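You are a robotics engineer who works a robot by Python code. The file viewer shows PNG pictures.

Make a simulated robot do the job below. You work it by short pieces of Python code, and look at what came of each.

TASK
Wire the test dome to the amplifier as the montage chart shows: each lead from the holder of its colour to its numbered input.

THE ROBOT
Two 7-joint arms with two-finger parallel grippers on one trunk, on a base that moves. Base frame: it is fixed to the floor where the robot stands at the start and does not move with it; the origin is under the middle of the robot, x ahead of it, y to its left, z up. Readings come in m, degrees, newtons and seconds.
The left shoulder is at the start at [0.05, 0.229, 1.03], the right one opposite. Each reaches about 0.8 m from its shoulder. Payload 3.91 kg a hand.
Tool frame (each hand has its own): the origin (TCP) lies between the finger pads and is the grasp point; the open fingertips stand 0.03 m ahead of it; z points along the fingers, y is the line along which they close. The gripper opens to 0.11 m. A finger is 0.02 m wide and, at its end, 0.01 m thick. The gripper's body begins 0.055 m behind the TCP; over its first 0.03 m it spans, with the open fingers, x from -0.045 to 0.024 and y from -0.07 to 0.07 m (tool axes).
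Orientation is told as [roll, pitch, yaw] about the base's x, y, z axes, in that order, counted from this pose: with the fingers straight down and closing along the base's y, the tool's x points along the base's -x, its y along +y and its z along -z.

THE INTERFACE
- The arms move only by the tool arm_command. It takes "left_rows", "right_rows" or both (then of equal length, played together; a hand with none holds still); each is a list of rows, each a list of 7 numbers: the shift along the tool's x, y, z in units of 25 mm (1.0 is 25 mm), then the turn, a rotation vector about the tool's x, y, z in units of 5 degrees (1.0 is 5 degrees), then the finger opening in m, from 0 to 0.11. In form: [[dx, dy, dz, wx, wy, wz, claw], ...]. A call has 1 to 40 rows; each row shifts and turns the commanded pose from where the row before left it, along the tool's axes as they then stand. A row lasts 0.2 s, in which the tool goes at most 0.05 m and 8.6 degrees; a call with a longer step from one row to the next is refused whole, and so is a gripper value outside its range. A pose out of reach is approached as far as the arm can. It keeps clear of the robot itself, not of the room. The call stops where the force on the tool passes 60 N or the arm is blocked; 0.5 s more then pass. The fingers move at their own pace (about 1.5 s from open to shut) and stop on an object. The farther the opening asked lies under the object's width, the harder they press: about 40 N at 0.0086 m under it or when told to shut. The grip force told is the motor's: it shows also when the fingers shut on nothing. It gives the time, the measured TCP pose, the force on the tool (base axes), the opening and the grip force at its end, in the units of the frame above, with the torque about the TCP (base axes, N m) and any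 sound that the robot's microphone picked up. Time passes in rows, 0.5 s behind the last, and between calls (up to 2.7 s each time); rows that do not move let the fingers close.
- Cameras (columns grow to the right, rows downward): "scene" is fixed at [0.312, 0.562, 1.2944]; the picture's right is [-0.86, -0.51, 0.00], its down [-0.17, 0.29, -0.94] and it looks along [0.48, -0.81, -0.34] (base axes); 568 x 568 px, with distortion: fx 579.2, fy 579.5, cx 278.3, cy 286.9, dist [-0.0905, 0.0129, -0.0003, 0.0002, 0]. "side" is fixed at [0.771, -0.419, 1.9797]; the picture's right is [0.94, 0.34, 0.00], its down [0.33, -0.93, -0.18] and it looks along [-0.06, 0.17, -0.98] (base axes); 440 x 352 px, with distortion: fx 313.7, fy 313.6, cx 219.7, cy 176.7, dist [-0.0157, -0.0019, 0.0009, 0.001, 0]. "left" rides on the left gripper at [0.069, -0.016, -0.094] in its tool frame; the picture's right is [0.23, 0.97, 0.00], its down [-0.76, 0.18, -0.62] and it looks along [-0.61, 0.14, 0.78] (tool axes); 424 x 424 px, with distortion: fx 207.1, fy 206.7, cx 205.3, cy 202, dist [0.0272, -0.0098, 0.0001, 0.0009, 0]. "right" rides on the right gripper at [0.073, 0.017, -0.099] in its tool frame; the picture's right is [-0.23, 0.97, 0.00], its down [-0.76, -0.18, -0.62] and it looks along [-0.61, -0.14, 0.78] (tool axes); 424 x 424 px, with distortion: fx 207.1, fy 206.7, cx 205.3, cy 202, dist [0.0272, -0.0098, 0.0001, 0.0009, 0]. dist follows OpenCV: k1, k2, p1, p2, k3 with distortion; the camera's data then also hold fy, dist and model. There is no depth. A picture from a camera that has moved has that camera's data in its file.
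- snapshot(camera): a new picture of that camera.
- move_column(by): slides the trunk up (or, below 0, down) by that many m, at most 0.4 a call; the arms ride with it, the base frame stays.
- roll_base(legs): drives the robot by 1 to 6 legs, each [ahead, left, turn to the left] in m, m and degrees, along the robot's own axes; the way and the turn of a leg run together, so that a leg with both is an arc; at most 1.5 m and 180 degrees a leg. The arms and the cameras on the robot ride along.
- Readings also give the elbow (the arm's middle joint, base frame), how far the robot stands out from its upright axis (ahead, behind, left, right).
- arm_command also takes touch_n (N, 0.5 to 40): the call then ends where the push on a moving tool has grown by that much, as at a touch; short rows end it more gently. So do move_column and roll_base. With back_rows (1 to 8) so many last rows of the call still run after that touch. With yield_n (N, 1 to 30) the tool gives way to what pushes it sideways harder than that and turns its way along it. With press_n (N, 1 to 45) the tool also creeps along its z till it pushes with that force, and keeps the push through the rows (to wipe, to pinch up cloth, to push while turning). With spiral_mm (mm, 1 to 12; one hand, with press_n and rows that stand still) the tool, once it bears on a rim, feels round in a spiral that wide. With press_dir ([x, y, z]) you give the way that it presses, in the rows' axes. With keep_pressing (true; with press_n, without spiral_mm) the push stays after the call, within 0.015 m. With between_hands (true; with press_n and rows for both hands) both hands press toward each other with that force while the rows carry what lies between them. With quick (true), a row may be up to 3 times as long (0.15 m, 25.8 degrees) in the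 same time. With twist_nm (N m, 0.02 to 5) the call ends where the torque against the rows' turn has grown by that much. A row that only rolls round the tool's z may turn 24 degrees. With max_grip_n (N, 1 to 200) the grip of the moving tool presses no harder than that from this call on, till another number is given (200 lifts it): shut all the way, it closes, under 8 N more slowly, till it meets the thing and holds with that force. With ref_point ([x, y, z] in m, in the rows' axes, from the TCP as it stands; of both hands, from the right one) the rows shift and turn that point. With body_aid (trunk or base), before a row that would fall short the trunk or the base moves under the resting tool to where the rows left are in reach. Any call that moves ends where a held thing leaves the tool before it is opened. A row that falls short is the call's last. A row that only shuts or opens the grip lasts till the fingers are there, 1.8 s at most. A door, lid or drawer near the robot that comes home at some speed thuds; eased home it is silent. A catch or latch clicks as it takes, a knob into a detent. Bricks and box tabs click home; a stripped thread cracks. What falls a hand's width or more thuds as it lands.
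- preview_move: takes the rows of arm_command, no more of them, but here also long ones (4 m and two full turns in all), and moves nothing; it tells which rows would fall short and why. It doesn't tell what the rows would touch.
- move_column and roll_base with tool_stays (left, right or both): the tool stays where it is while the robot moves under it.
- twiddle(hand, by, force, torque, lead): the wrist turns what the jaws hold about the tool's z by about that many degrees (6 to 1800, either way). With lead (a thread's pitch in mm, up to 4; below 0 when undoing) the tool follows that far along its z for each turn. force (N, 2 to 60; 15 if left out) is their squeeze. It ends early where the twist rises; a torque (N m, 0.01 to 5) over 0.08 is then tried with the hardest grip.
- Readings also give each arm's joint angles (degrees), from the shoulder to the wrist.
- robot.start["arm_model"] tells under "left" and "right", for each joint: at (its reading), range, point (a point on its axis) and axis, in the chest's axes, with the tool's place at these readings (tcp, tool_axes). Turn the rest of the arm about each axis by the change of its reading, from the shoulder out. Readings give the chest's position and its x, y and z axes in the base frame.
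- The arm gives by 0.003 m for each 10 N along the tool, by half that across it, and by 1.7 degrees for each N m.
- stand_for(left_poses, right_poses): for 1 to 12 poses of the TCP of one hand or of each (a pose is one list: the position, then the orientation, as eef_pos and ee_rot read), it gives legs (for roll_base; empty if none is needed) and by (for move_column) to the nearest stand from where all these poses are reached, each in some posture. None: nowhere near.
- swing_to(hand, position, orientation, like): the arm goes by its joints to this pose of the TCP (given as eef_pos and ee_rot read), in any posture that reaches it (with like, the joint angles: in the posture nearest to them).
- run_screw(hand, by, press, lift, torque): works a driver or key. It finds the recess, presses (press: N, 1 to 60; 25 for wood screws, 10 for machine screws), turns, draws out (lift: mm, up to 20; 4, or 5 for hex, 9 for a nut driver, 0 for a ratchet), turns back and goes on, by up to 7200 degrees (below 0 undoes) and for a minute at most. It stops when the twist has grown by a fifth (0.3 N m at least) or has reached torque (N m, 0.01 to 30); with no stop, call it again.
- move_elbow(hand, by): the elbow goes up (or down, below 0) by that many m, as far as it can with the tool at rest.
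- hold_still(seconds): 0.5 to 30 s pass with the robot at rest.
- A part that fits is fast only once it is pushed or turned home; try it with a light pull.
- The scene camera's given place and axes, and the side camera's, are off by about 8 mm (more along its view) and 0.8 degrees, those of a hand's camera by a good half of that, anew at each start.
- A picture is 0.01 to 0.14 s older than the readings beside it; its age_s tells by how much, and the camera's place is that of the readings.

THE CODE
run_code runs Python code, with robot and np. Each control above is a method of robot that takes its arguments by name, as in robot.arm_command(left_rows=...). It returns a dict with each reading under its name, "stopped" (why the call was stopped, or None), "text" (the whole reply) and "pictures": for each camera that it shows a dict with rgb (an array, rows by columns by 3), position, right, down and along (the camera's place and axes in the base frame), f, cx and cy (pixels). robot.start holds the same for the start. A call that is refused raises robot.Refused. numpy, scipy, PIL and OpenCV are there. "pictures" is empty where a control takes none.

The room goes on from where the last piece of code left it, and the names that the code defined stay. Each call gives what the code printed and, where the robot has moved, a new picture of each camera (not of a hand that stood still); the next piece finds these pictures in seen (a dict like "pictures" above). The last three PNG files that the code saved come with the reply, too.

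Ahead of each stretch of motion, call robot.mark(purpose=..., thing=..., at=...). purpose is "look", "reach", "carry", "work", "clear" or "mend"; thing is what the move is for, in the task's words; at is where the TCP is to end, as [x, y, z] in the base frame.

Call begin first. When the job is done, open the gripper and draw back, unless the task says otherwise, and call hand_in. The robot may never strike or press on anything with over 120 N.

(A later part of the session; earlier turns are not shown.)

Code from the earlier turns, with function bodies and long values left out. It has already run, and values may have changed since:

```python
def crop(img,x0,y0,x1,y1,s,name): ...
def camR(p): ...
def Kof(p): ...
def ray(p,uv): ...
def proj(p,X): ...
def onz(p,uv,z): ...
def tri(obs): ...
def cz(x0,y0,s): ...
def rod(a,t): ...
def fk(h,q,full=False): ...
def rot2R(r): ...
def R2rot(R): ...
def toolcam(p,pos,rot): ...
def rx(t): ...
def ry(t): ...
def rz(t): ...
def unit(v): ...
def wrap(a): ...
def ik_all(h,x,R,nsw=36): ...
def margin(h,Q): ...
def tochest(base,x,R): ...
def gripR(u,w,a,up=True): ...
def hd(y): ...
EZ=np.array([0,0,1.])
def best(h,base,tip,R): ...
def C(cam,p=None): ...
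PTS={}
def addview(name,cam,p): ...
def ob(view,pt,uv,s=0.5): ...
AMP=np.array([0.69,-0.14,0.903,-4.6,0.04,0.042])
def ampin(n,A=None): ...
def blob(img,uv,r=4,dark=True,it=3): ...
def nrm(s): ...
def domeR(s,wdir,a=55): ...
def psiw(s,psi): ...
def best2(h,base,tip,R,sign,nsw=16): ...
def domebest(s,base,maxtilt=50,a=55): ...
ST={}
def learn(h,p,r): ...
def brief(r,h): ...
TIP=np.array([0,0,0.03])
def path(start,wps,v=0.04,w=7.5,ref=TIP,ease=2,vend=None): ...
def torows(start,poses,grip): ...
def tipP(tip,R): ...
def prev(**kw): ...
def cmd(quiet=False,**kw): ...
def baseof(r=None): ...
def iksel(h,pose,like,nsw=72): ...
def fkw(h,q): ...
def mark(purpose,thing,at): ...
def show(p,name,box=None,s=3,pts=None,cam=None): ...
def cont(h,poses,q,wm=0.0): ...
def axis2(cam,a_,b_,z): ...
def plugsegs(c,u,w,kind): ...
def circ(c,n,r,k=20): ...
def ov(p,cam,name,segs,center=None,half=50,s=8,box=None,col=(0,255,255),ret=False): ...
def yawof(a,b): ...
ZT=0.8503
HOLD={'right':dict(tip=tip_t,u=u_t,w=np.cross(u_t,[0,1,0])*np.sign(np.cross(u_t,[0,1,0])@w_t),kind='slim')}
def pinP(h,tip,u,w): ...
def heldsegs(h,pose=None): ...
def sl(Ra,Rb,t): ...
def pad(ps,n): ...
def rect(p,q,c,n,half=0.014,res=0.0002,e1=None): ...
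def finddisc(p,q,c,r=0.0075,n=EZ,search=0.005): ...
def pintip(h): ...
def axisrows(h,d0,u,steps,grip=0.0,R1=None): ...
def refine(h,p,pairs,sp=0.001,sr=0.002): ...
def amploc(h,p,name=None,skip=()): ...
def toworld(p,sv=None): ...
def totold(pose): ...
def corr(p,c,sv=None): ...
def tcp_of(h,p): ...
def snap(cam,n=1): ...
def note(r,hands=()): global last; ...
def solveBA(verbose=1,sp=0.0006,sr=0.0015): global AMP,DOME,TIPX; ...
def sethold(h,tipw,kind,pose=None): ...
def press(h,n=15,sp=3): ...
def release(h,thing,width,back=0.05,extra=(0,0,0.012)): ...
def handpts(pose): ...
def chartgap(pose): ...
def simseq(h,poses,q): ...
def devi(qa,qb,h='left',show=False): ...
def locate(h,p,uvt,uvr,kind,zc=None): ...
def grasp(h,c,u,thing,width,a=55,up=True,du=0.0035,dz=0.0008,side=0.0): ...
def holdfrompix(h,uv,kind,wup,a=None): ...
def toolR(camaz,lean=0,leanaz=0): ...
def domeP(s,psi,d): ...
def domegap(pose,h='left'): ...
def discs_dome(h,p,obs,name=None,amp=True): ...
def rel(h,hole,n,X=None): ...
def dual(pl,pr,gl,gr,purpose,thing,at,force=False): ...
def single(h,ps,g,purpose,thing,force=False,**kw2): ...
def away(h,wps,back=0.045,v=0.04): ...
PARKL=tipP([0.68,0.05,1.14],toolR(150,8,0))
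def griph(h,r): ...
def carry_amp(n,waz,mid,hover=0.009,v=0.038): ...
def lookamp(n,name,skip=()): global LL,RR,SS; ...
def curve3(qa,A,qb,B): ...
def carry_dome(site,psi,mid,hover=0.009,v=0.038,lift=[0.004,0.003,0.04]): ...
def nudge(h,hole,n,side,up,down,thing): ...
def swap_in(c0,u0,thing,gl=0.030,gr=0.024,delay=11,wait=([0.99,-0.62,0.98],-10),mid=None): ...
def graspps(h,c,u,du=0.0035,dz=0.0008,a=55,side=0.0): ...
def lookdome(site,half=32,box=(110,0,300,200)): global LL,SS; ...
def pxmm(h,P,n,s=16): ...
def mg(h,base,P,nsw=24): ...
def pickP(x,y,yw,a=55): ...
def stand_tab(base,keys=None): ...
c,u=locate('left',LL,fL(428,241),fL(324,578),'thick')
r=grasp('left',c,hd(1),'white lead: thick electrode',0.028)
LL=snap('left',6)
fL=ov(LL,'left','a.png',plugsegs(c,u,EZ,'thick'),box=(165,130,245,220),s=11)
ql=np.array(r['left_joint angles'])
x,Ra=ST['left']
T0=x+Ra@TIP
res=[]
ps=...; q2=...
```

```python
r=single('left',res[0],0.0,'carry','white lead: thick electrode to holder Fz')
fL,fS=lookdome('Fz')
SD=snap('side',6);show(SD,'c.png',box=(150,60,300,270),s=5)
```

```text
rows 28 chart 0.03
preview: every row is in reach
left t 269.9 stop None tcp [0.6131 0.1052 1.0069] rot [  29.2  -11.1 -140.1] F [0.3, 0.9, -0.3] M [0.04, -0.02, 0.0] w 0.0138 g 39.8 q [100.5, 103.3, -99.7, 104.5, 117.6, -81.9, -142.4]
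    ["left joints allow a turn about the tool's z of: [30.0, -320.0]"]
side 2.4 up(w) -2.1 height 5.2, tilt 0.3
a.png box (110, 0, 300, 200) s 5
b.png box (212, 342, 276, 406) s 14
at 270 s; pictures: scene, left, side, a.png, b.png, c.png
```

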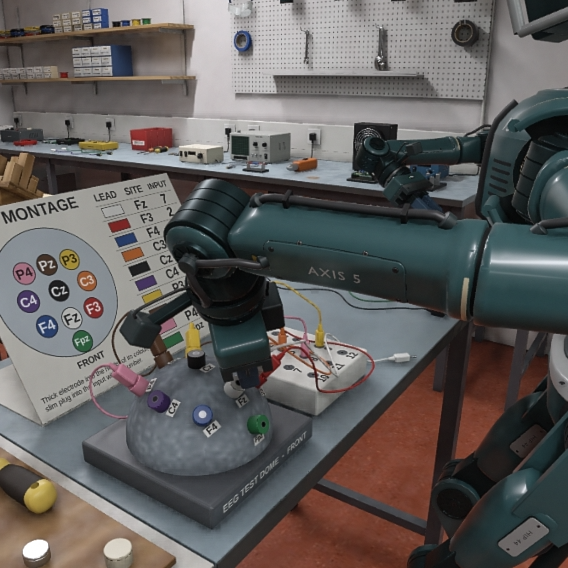

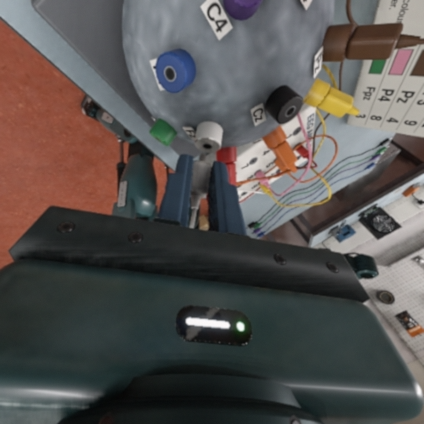

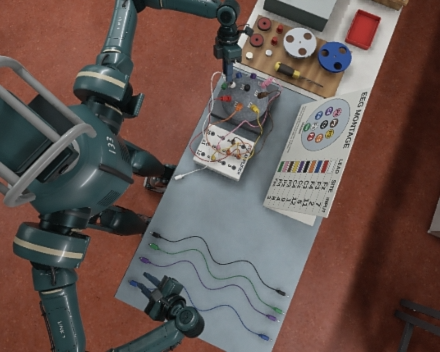

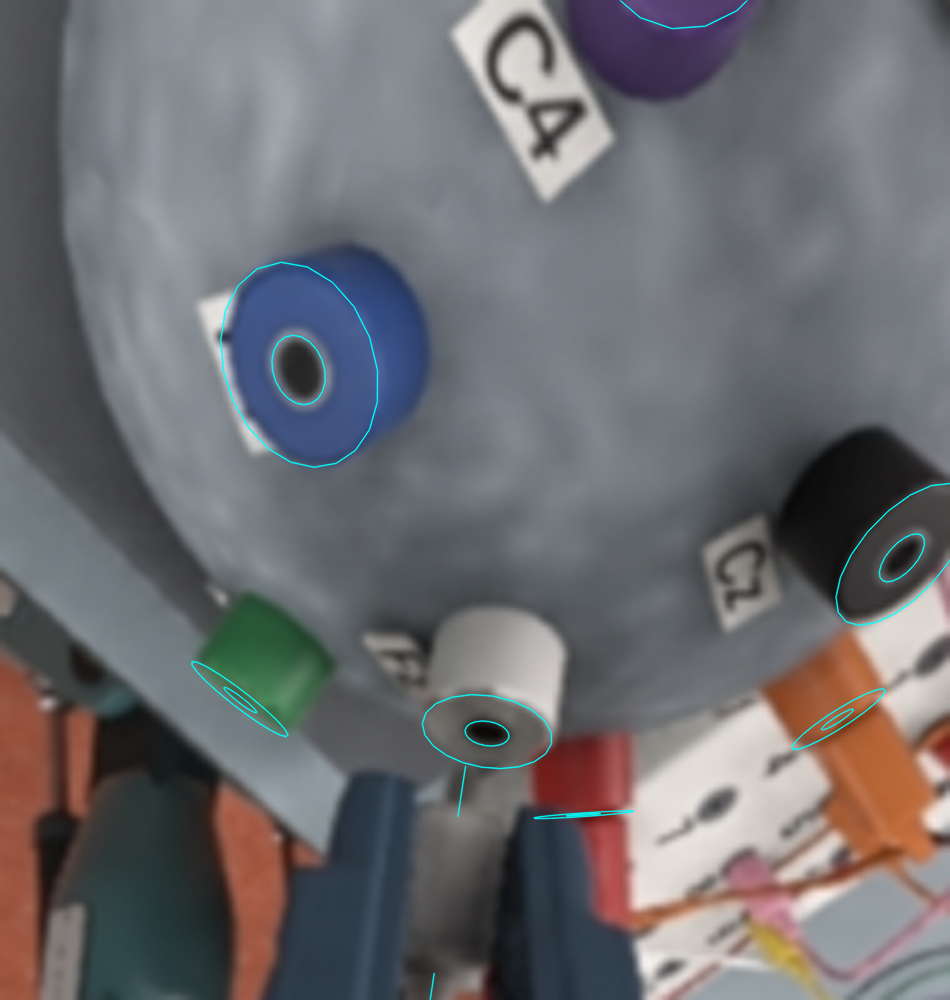

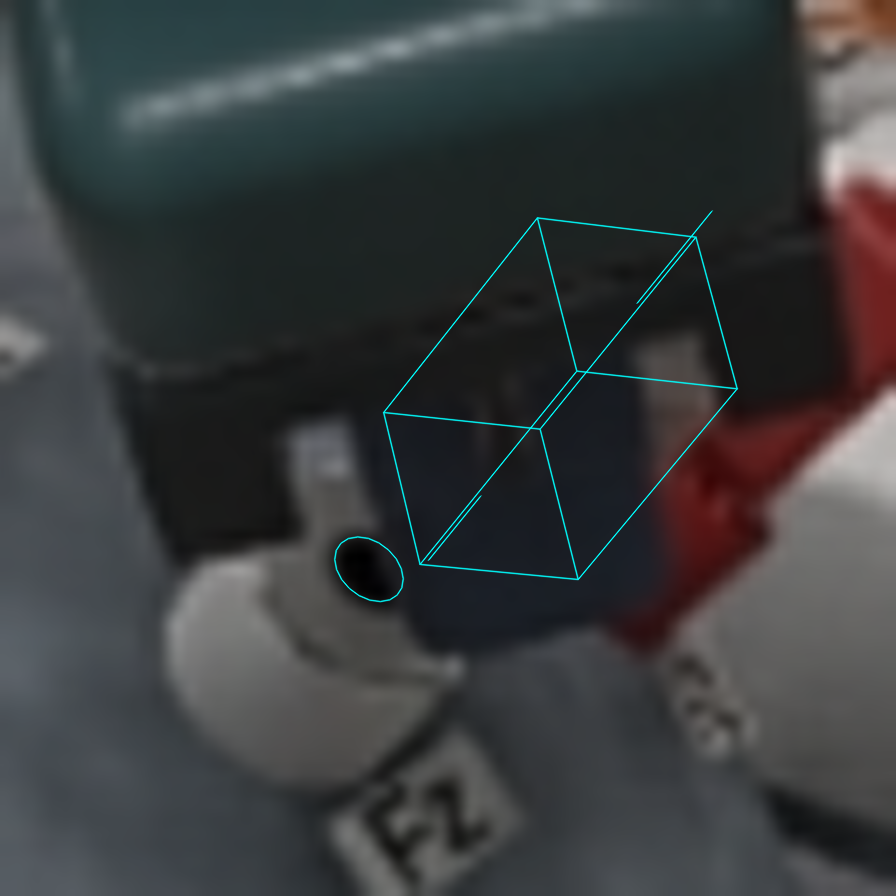

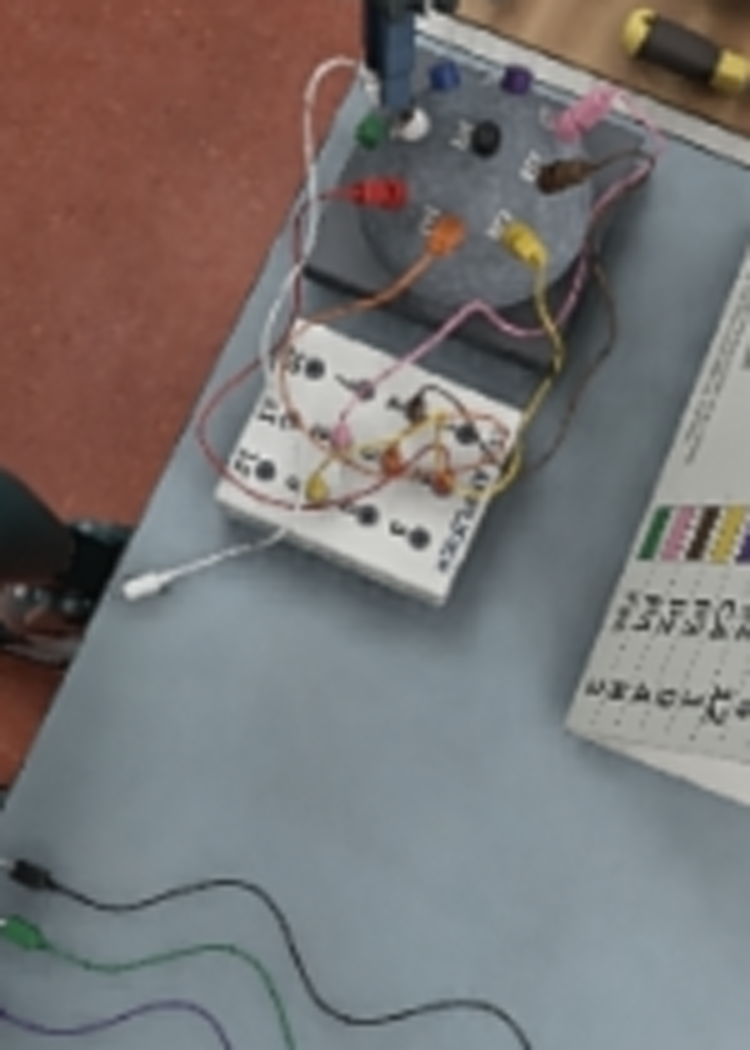

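```python
p2=discs_dome('left',LL,{'Cz':fL(903,558),'F4':fL(299,370),'Fz':fL(487,734)},amp=False)
print(rel('left',PTS['Fz'],nrm('Fz')))
def offs(h,hole,n):
    x,R=ST[h];w=R@HOLD[h]['w'];w=unit(w-(w@n)*n);s=np.cross(w,-n);d=(pintip(h)-hole)*1000;return d@s,d@w,d@n
o=offs('left',PTS['Fz'],nrm('Fz'))
r=nudge('left',PTS['Fz'],nrm('Fz'),-o[0],-o[1],0.5,'white lead: thick electrode into holder Fz')
r=press('left',15,3)
print(rel('left',PTS['Fz'],nrm('Fz')))
SS=snap('scene',8);SD=snap('side',8)
cws=np.array([0.560,-0.277,ZT+0.0055]);uws=hd(222)
fS=ov(SS,'scene','b.png',plugsegs(cws,uws,EZ,'slim'),box=(300,310,430,400),s=8)
fD=ov(SD,'side','c.png',plugsegs(cws,uws,EZ,'slim'),box=(160,130,240,200),s=12)
```

```text
discs [] corr [-0.1 -0.1  0.2] [ 0.01  0.   -0.01] rms 0.04
side 2.5 up(w) -2.3 height 5.0, tilt 0.3
left t 270.4 stop None tcp [0.6168 0.1053 1.009 ] rot [  29.2  -11.  -140. ] F [0.2, 0.3, 0.2] M [0.01, -0.01, 0.02] w 0.0138 g 40.0 q [100.5, 102.7, -99.5, 104.1, 117.7, -82.0, -142.0]
    ["left joints allow a turn about the tool's z of: [30.0, -320.0]"]
side -0.9 up(w) 0.7 height 4.8, tilt 0.2
left t 275.1 stop stopped in row 2 (left hand): it sank and bears again, or is held from two sides; the commanded pose is now the measured one tcp [0.6249 0.1065 0.9954] rot [  29.3  -12.4 -141.6] F [-2.6, -1.8, 3.3] M [-0.01, 0.05, -0.03] w 0.0138 g 40.3 q [98.8, 99.7, -100.9, 100.8, 119.1, -81.1, -144.8]
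    ["left joints allow a turn about the tool's z of: [20.0, -320.0]", 'the left tool went since the first touch: [0.0038, 0.0007, -0.0045]', 'heard: snap', 'stopped in row 2 (left hand): it sank and bears again, or is held from two sides; the commanded pose is now the measured one']
side 1.3 up(w) -0.2 height -10.3, tilt 2.1
b.png box (300, 310, 430, 400) s 8
c.png box (160, 130, 240, 200) s 12
at 275 s; pictures: scene, left, side, b.png, c.png
```

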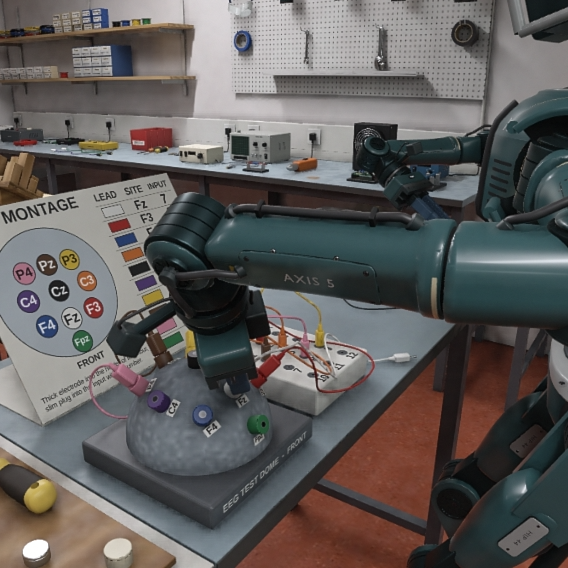

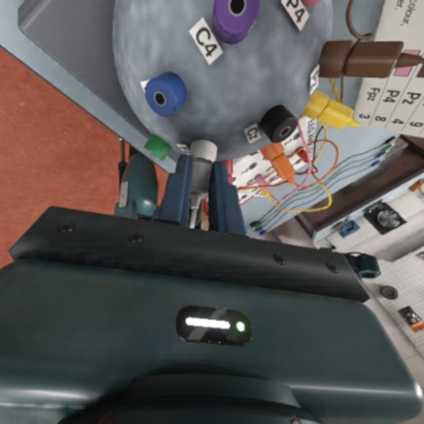

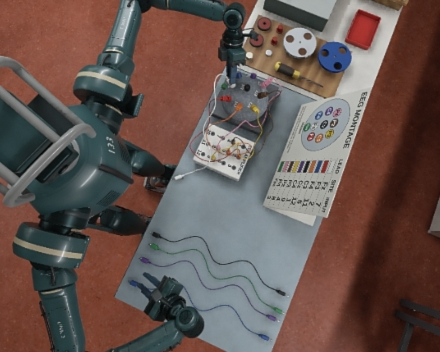

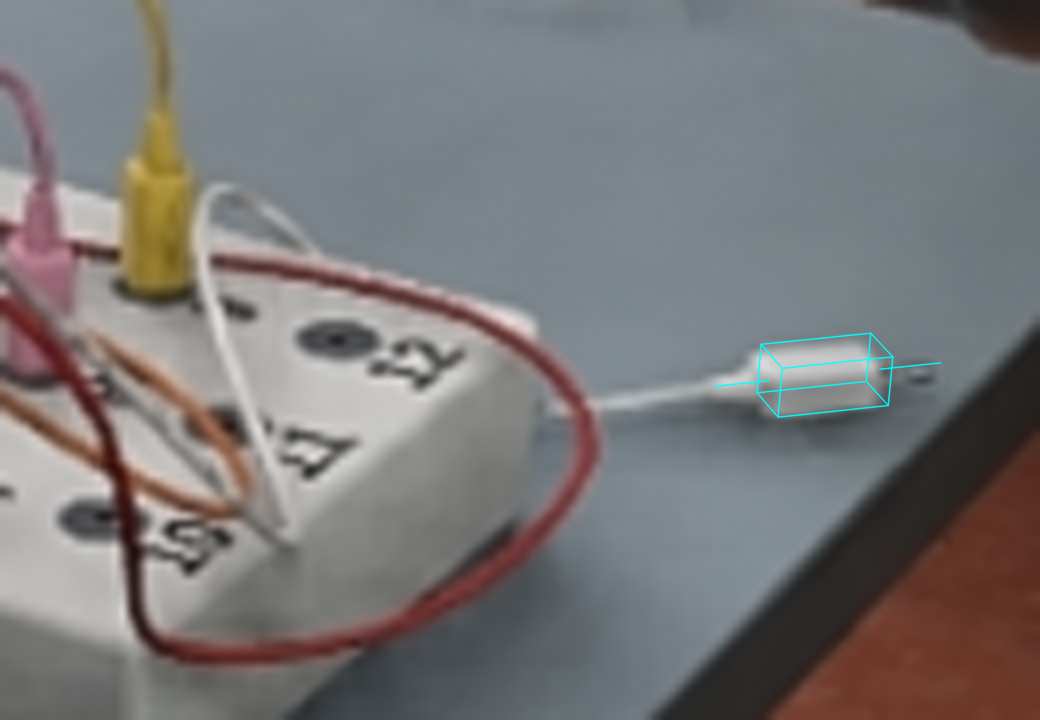

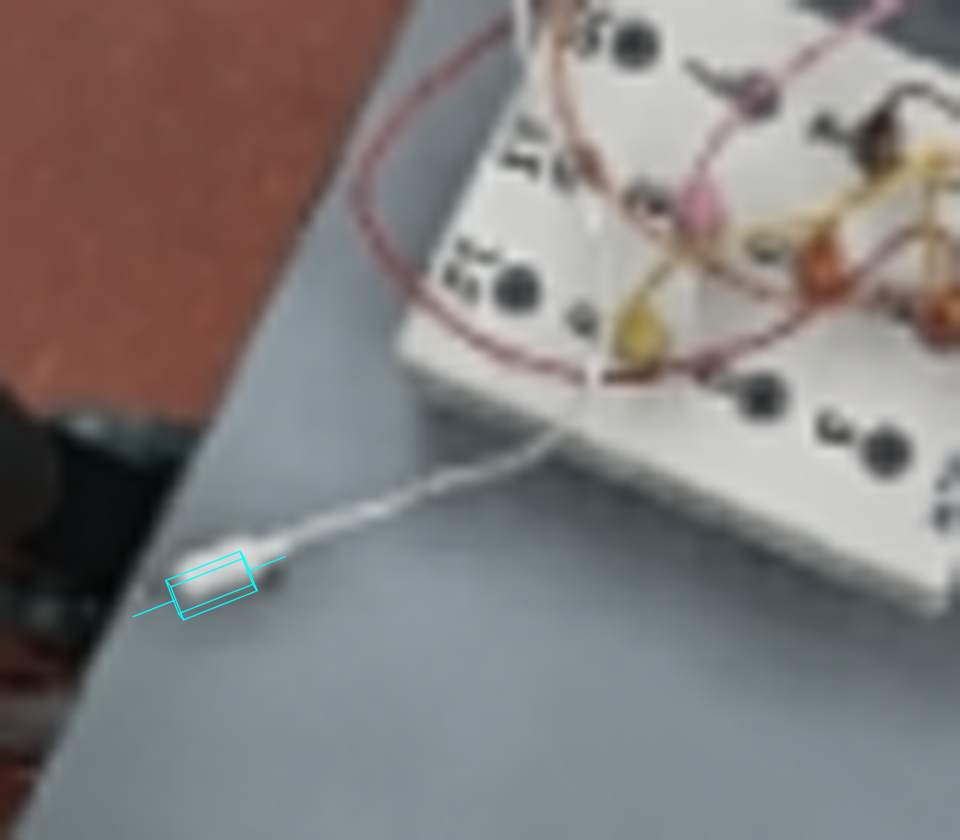

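```python
print(AMP)
cws=np.array([0.561,-0.2735,ZT+0.0055]);uws=hd(220)
def holdfor(a,along=0.023,up=-0.003,kind='slim'):
    s,c_=np.sin(np.radians(a)),np.cos(np.radians(a));u_=np.array([c_,0,s]);w_=np.array([s,0,-c_])
    return dict(tip=TIP+along*u_+up*w_,u=u_,w=w_,kind=kind)
def bodypts():
    P=[[a,b,c_] for a in(-0.024,0.024) for b in np.linspace(-0.058,0.058,9) for c_ in(-0.055,-0.07,-0.085,-0.105)]+[[-0.045,b,c_] for b in(-0.014,0,0.014) for c_ in(-0.055,-0.07,-0.085,-0.11)]+[[0.088,b,c_] for b in(-0.035,0,0.035) for c_ in (-0.095,-0.125)]
    return np.array(P)
e1=unit(ampin(1)-ampin(10));e2=unit(ampin(10)-ampin(12));ac=(ampin(1)+ampin(12))/2
qd=C('side',SD);corn=[onz(qd,fD(*uv),0.8957) for uv in [(395,345),(945,592)]];print([( (k-ac)@e1,(k-ac)@e2) for k in corn])
def ampgap(pose):
    x,R=pose;P=x+bodypts()@R.T;d=P-ac
    a=np.abs(d@e1)-0.094;b=np.abs(d@e2)-0.075;z=P[:,2]-0.8957
    D=np.stack([a,b,z],1);return (np.linalg.norm(np.clip(D,0,None),axis=1)+np.minimum(D.max(1),0)).min()
B0=baseof()
for a in (30,35,40,45,50):
    HOLD['right']=holdfor(a);row=[]
    for yw in (200,208,215):
        P=tipP([cws[0]+0.0035*uws[0],cws[1]+0.0035*uws[1],ZT+0.01*np.sin(np.radians(a))+0.001],gripR(hd(yw),EZ,a));row.append('yaw%d gap %.0f m %.0f'%(yw,ampgap(P)*1000,mg('right',B0,P,48)))
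    print(a,row,['az%d m %.0f'%(az,mg('right',B0,pinP('right',ampin(7),-EZ,hd(az)),48)) for az in (-110,-125,-138,-150,-165)])
```

```text
[ 0.6833 -0.1306  0.8957 -4.2773  0.0399  0.0419]
[(np.float64(-0.08584385591395244), np.float64(-0.07194584064570225)), (np.float64(0.0927702170134929), np.float64(-0.0732561416900743))]
30 ['yaw200 gap 22 m 20', 'yaw208 gap 22 m 17', 'yaw215 gap 20 m 15'] ['az-110 m 25', 'az-125 m 19', 'az-138 m 12', 'az-150 m 5', 'az-165 m -4']
35 ['yaw200 gap 17 m 19', 'yaw208 gap 17 m 16', 'yaw215 gap 15 m 13'] ['az-110 m 23', 'az-125 m 17', 'az-138 m 11', 'az-150 m 4', 'az-165 m -5']
40 ['yaw200 gap 12 m 18', 'yaw208 gap 12 m 14', 'yaw215 gap 11 m 11'] ['az-110 m 21', 'az-125 m 16', 'az-138 m 10', 'az-150 m 3', 'az-165 m -5']
45 ['yaw200 gap 6 m 16', 'yaw208 gap 6 m 12', 'yaw215 gap 4 m 9'] ['az-110 m 19', 'az-125 m 14', 'az-138 m 8', 'az-150 m 2', 'az-165 m -5']
50 ['yaw200 gap -0 m 14', 'yaw208 gap -0 m 10', 'yaw215 gap -0 m 7'] ['az-110 m 17', 'az-125 m 12', 'az-138 m 7', 'az-150 m 2', 'az-165 m -6']
at 275 s; pictures: none, as the robot has not moved
```

```python
Ra=ST['left'][1]
pl=away('left',[tipP([0.62,0.13,1.10],sl(Ra,PARKL[1],0.4)),PARKL],back=0.05)
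ua=hd(208);Rb=gripR(ua,EZ,40);Rr0=ST['right'][1];H=cws-0.004*ua+[0,0,0.036]
pr=path(ST['right'],[tipP([0.575,-0.37,0.975],sl(Rr0,Rb,0.85)),tipP(H+[0,-0.004,0.035],Rb),tipP(H,Rb)],v=0.036)
print([round(ampgap(p),3) for p in pr])
r=dual(pl,pr,0.026,0.026,'reach','white lead: slim plug',pr[-1][0])
RR=snap('right',6)
fR=ov(RR,'right','a.png',plugsegs(cws,uws,EZ,'slim'),box=(150,110,270,240),s=8)
LL=snap('left',6);show(LL,'b.png',box=(0,0,220,200),s=5)
SS=snap('scene',6);show(SS,'c.png',box=(200,270,440,450),s=5)
```

```text
[np.float64(0.38), np.float64(0.357), np.float64(0.323), np.float64(0.29), np.float64(0.258), np.float64(0.227), np.float64(0.198), np.float64(0.171), np.float64(0.147), np.float64(0.124), np.float64(0.099), np.float64(0.069), np.float64(0.046), np.float64(0.036)]
rows 18 14 hand gap 0.206 chart 0.232
preview: every row is in reach
left t 279.5 stop None tcp [0.6775 0.0499 1.169 ] rot [  4.2  -6.9 -30.4] F [-0.5, -0.6, -0.2] M [0.01, 0.01, 0.02] w 0.0258 g 0.1 q [102.9, 76.8, -70.5, 107.2, 99.3, -112.5, -2.2]
    ["left joints allow a turn about the tool's z of: [170.0, -170.0]", "right joints allow a turn about the tool's z of: [130.0, -240.0]"]
right t 279.5 stop None tcp [ 0.5816 -0.2612  0.9162] rot [ 0.  40.2 28.2] F [0.1, 0.4, -0.2] M [0.01, -0.02, -0.04] w 0.0257 g 0.1 q [77.9, -10.3, -98.9, 74.8, 115.9, -99.1, 63.4]
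    ["left joints allow a turn about the tool's z of: [170.0, -170.0]", "right joints allow a turn about the tool's z of: [130.0, -240.0]"]
a.png box (150, 110, 270, 240) s 8
at 280 s; pictures: scene, right, left, side, a.png, b.png, c.png
```

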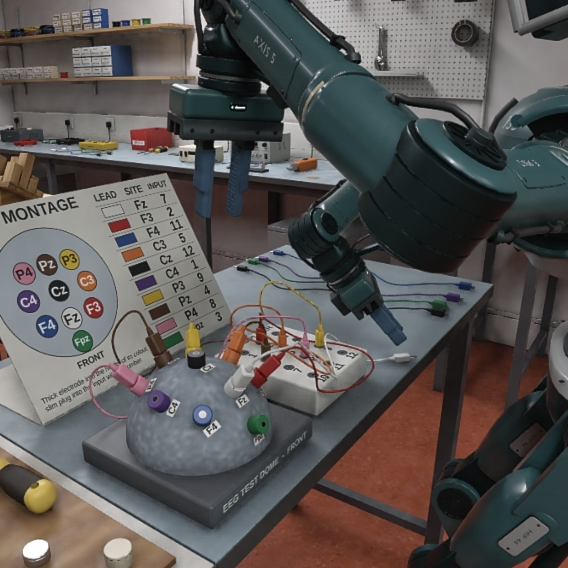

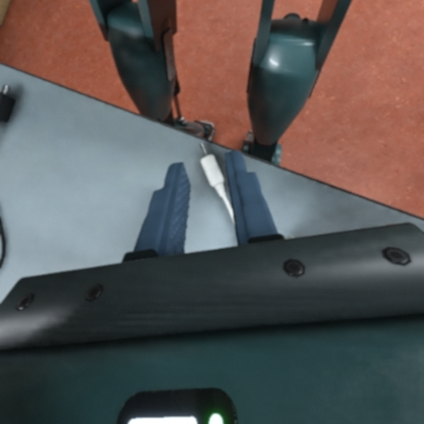

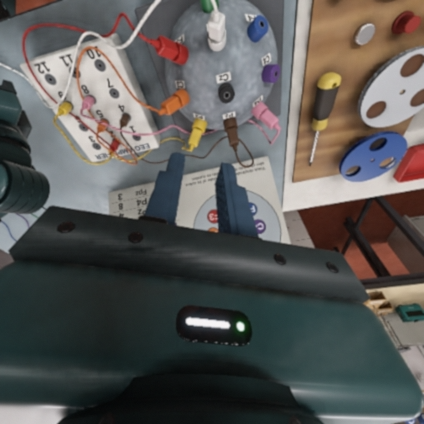

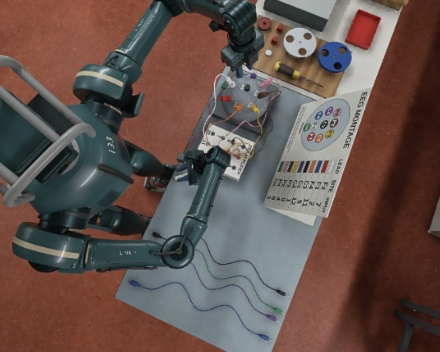

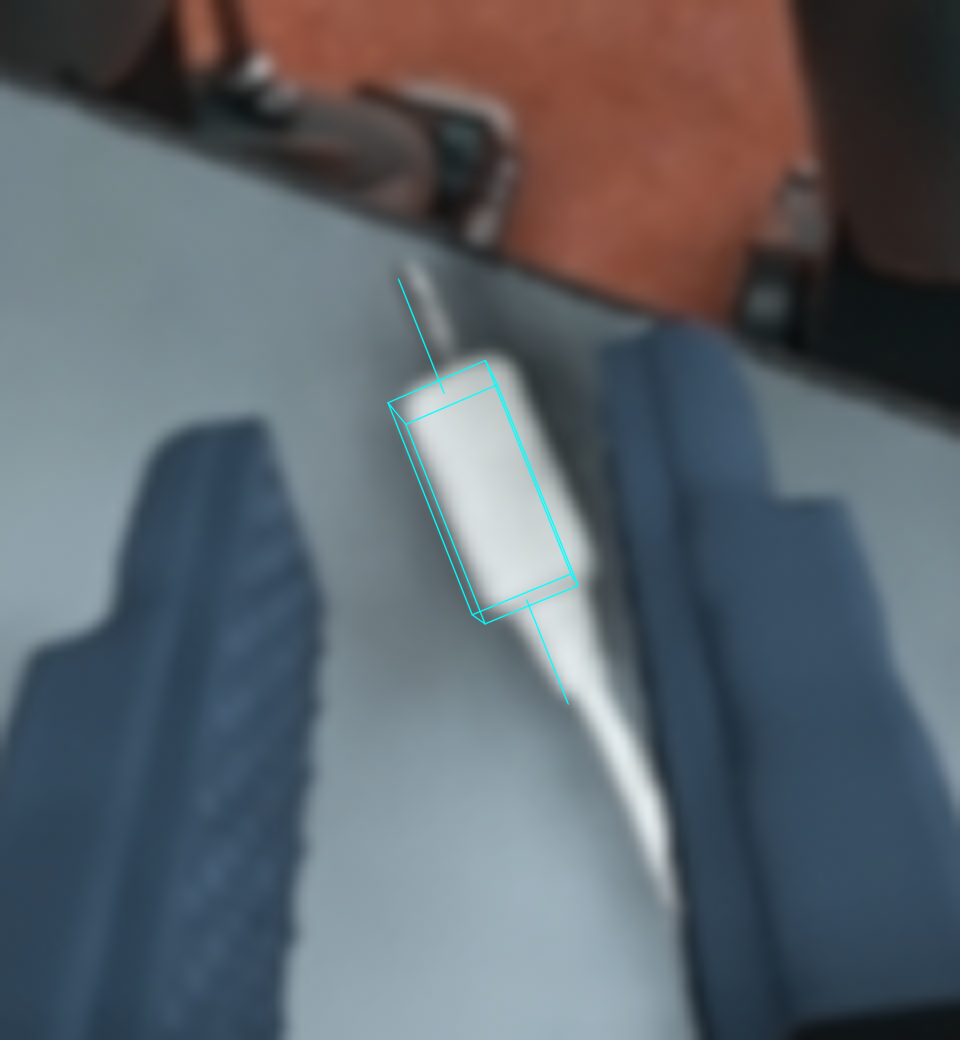

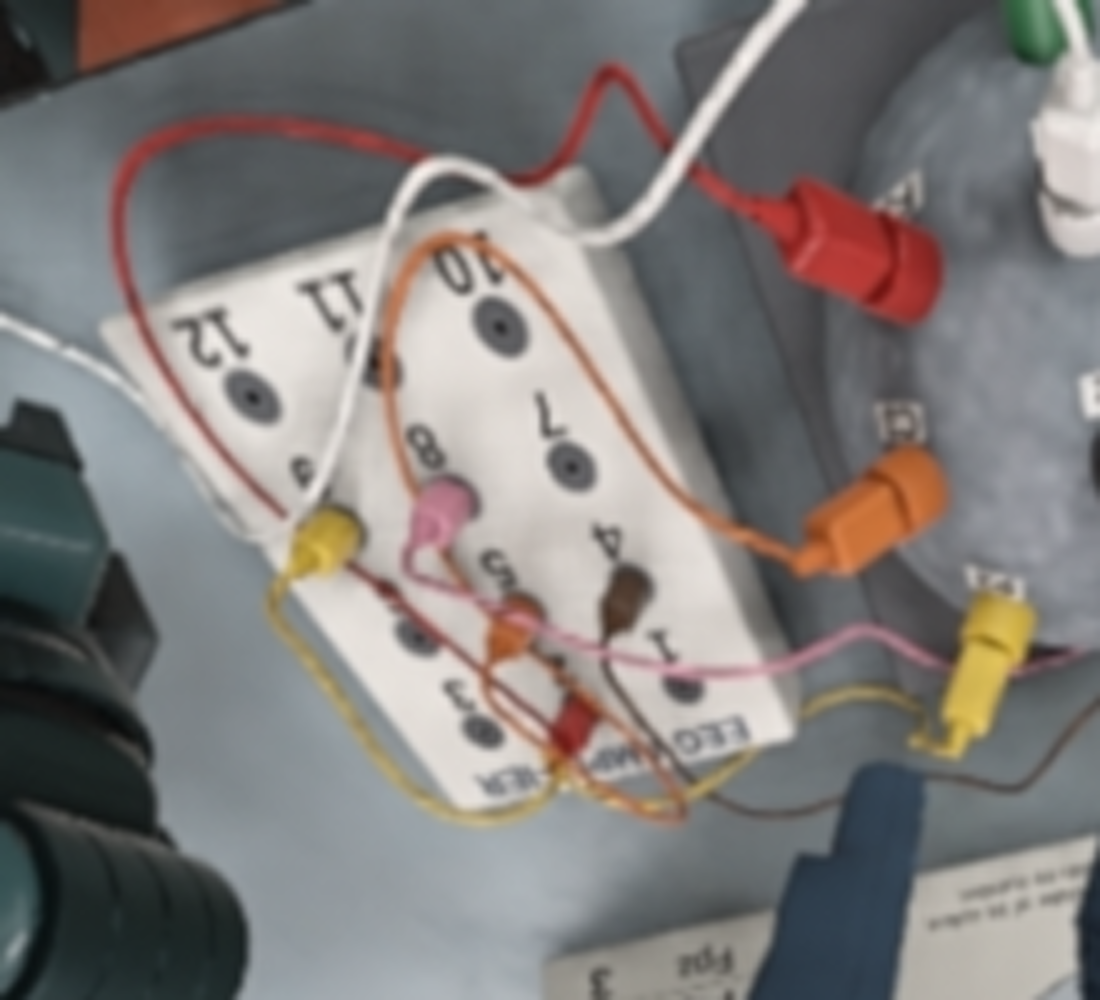

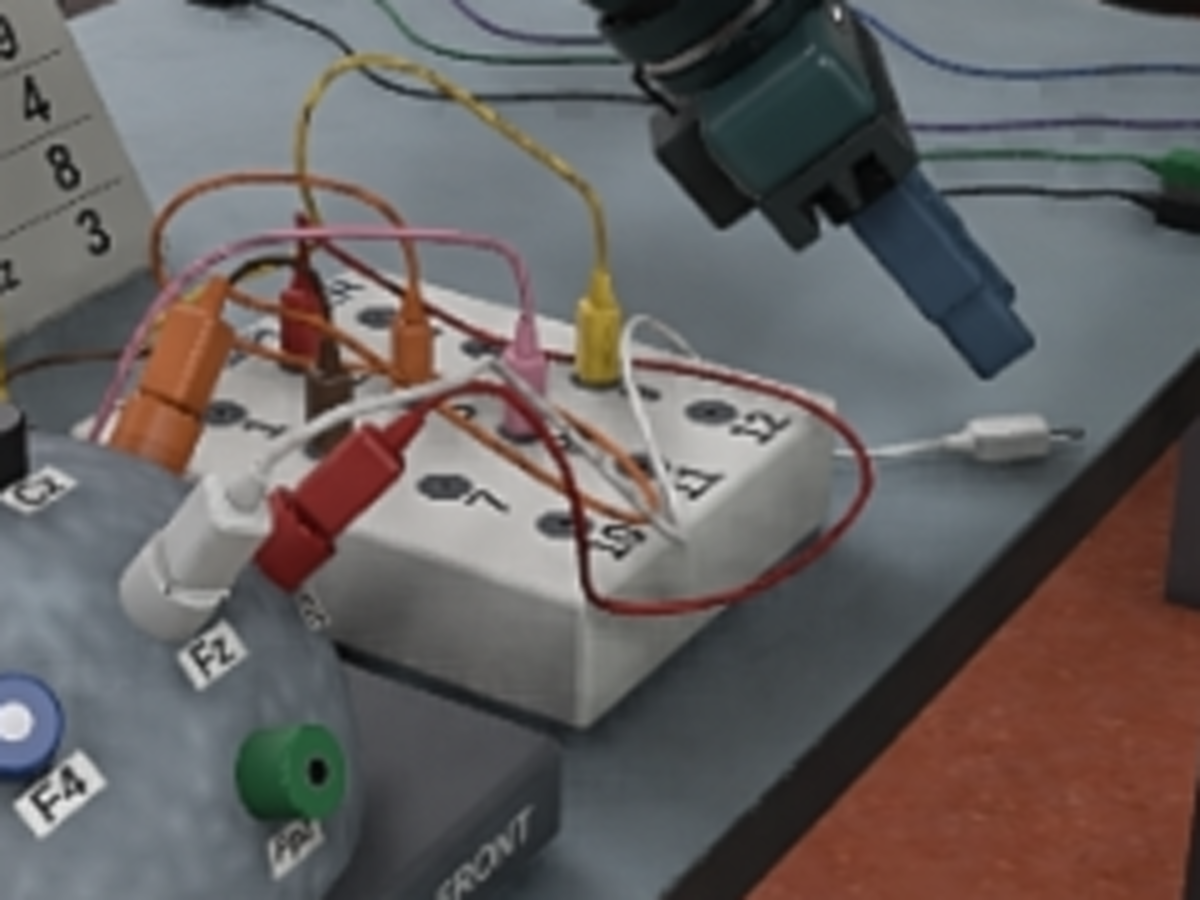

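```python
c,u=locate('right',RR,fR(408,262),fR(590,690),'slim')
ua=hd(212);ps,T=graspps('right',c,ua,du=0.001,a=40);print(min(ampgap(p) for p in ps));pv=prev(right_rows=torows(ST['right'],ps,0.025))
if 'every row' in pv['text']:
    r=grasp('right',c,ua,'white lead: slim plug',0.025,a=40,du=0.001)
    hh=griph('right',r)
    RR=snap('right',6)
    fR=ov(RR,'right','a.png',plugsegs(c,u,EZ,'slim'),box=(165,115,245,205),s=11)
    SS=snap('scene',6);ov(SS,'scene','c.png',plugsegs(c,u,EZ,'slim'),box=(320,290,430,380),s=9)
```

```text
centre [ 0.5589 -0.2724  0.8558] yaw -138.8 length 50.2 of 49.5
0.0115147511295014
preview: every row is in reach
right t 282.0 stop None tcp [ 0.5766 -0.264   0.8812] rot [-0.1 40.1 31.8] F [0.7, -0.2, 4.3] M [0.01, 0.02, -0.01] w 0.0103 g 40.3 q [74.2, -12.1, -102.1, 72.3, 112.1, -98.3, 58.9]
    ["right joints allow a turn about the tool's z of: [130.0, -230.0]"]
tip-T [ 2.1 -1.3  0.8]
tip heights 8.0 5.4
a.png box (165, 115, 245, 205) s 11
c.png box (320, 290, 430, 380) s 9
at 282 s; pictures: scene, right, side, a.png, c.png
```

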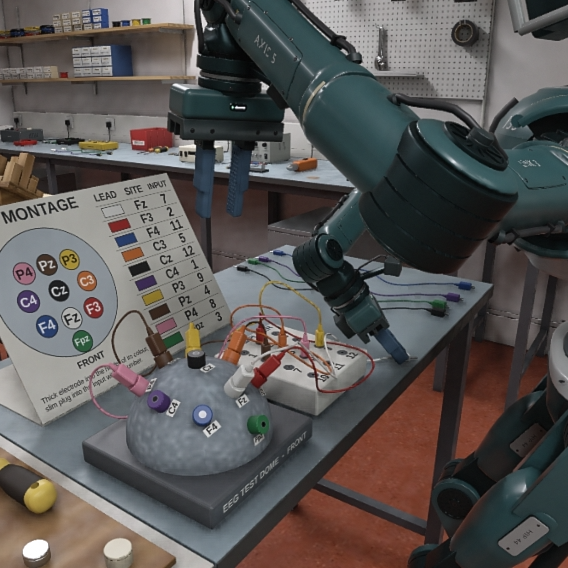

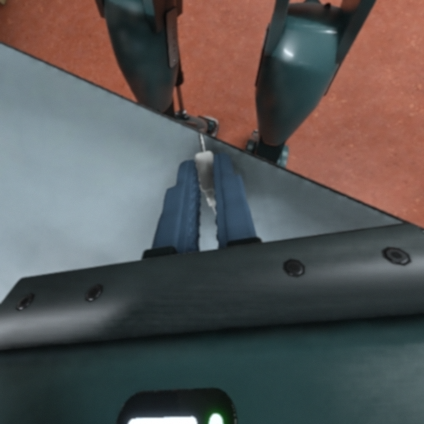

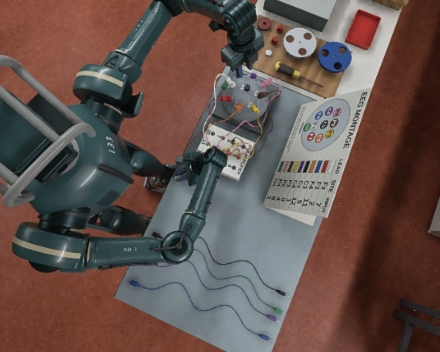

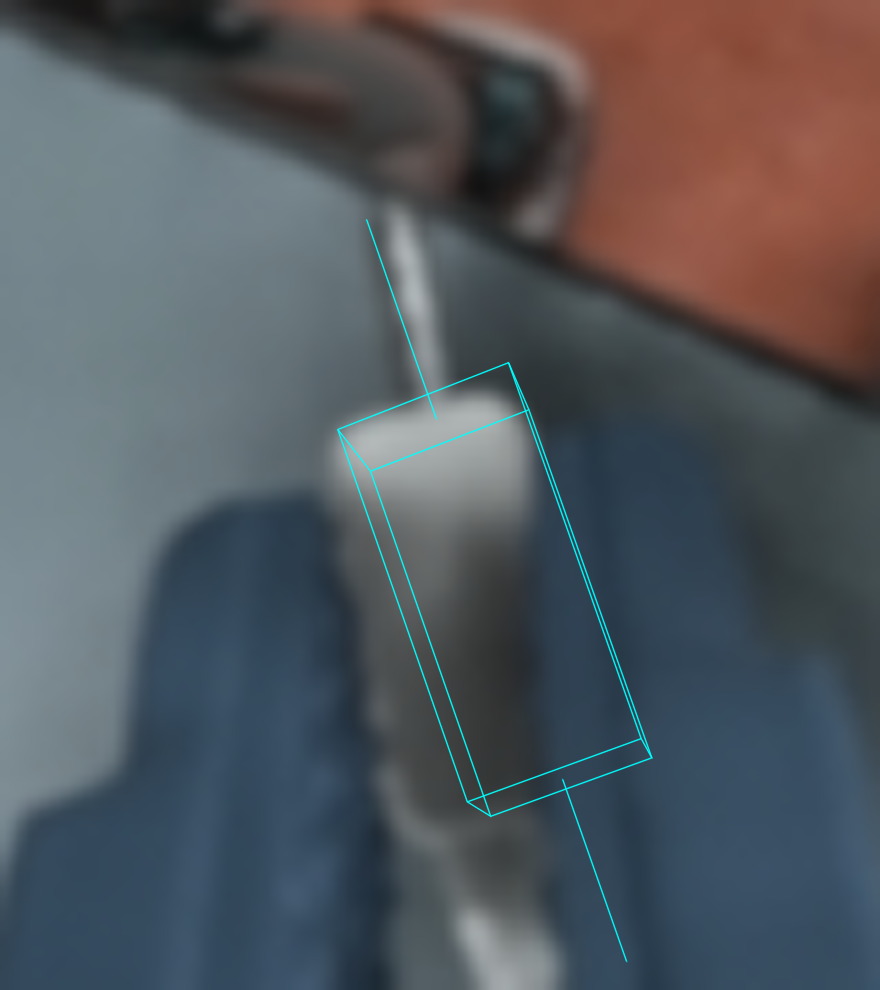

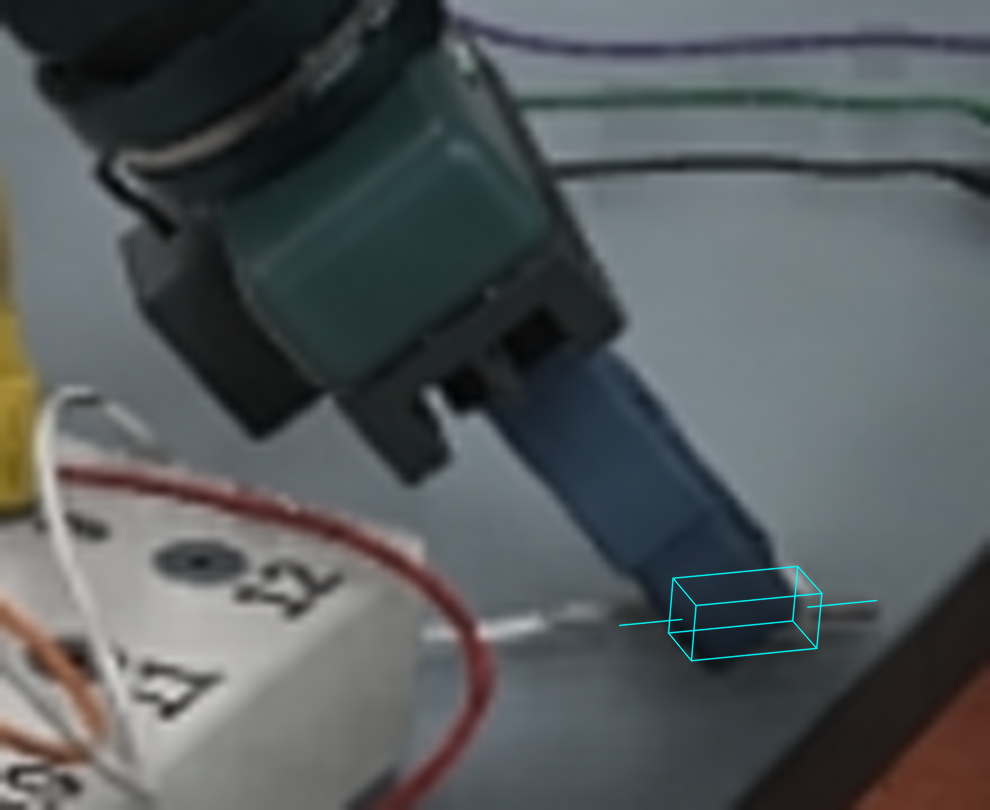

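```python
holdfrompix('right',fR(390,205),'slim',-0.001)
az=-135;qr=np.array(r['right_joint angles'])
Pe=pinP('right',ampin(7)+[0,0,0.011],-EZ,hd(az));x,Ra=ST['right'];T0=x+Ra@TIP;Rb=Pe[1]
wr=[tipP(T0+[0.002,-0.002,0.04],sl(Ra,Rb,0.04)),tipP([0.585,-0.235,0.99],sl(Ra,Rb,0.45)),tipP([0.625,-0.14,1.01],sl(Ra,Rb,0.92)),pinP('right',ampin(7)+0.012*hd(az)+[0,0,0.055],-EZ,hd(az)),pinP('right',ampin(7)+0.002*hd(az)+[0,0,0.024],-EZ,hd(az)),Pe]
ps=path(ST['right'],wr,v=0.028,w=7.5)
q2=cont('right',ps[::2]+[ps[-1]],qr);print([round(margin('right',q[None])[0]) for q in q2],q2[-1].round(),[round(ampgap(p),3) for p in ps[::2]])
pv=prev(right_rows=torows(ST['right'],ps,0.0));print(r['left_elbow'])
```

```text
hold tip [18.6 -0.1 47. ] along 25.2 up -1.0 u [ 0.7645 -0.      0.6446]
[12, 15, 18, 18, 18, 16, 13, 10, 10, 10, 10] [ 62. -13. -91.  97.  17. -79.  70.] [np.float64(0.017), np.float64(0.061), np.float64(0.122), np.float64(0.168), np.float64(0.187), np.float64(0.182), np.float64(0.168), np.float64(0.136), np.float64(0.08), np.float64(0.054)]
preview: every row is in reach
[0.4149, 0.1634, 1.2065]
at 282 s; pictures: scene, side
```

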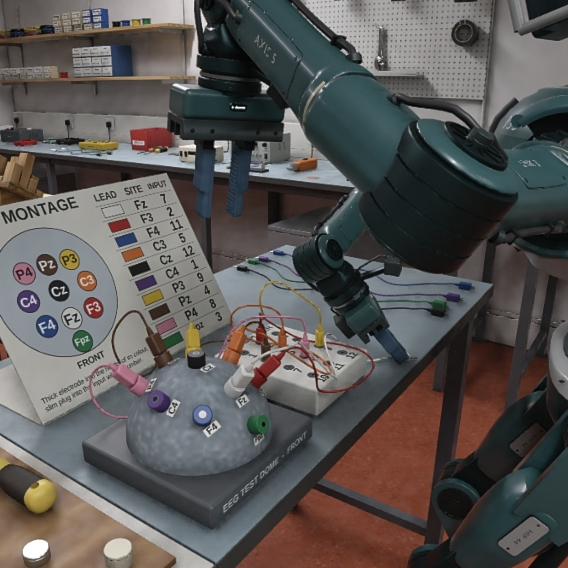

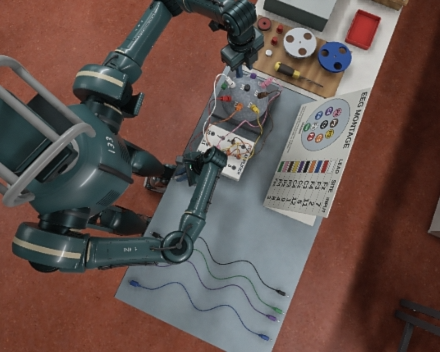

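```python
ps=path(ST['right'],wr[:3]+[pinP('right',ampin(7)+0.008*hd(az)+[0,0,0.042],-EZ,hd(az))],v=0.028,w=7.5)
r=single('right',ps,0.0,'carry','white lead: slim plug to input 7')
RR=snap('right',4);SS=snap('scene',6);LL=snap('left',6)
fR=ov(RR,'right','a.png',circ(ampin(7),EZ,0.008)+heldsegs('right')[-2:],box=(90,20,330,240),s=4)
fS=ov(SS,'scene','b.png',heldsegs('right')+circ(ampin(7),EZ,0.008),box=(200,260,400,430),s=6)
fL=ov(LL,'left','c.png',heldsegs('right')[-2:],box=(0,0,220,200),s=5)
```

```text
rows 17 chart 0.228
preview: every row is in reach
right t 285.9 stop None tcp [ 0.642  -0.1101  0.9807] rot [ -0.1 -50.   45. ] F [-0.3, -0.1, 0.5] M [-0.03, 0.02, 0.0] w 0.0109 g 40.6 q [96.1, -17.5, -107.7, 101.0, 38.1, -67.5, 98.1]
    ["right joints allow a turn about the tool's z of: [130.0, -280.0]"]
a.png box (90, 20, 330, 240) s 4
b.png box (200, 260, 400, 430) s 6
c.png box (0, 0, 220, 200) s 5
at 286 s; pictures: scene, right, side, a.png, b.png, c.png
```

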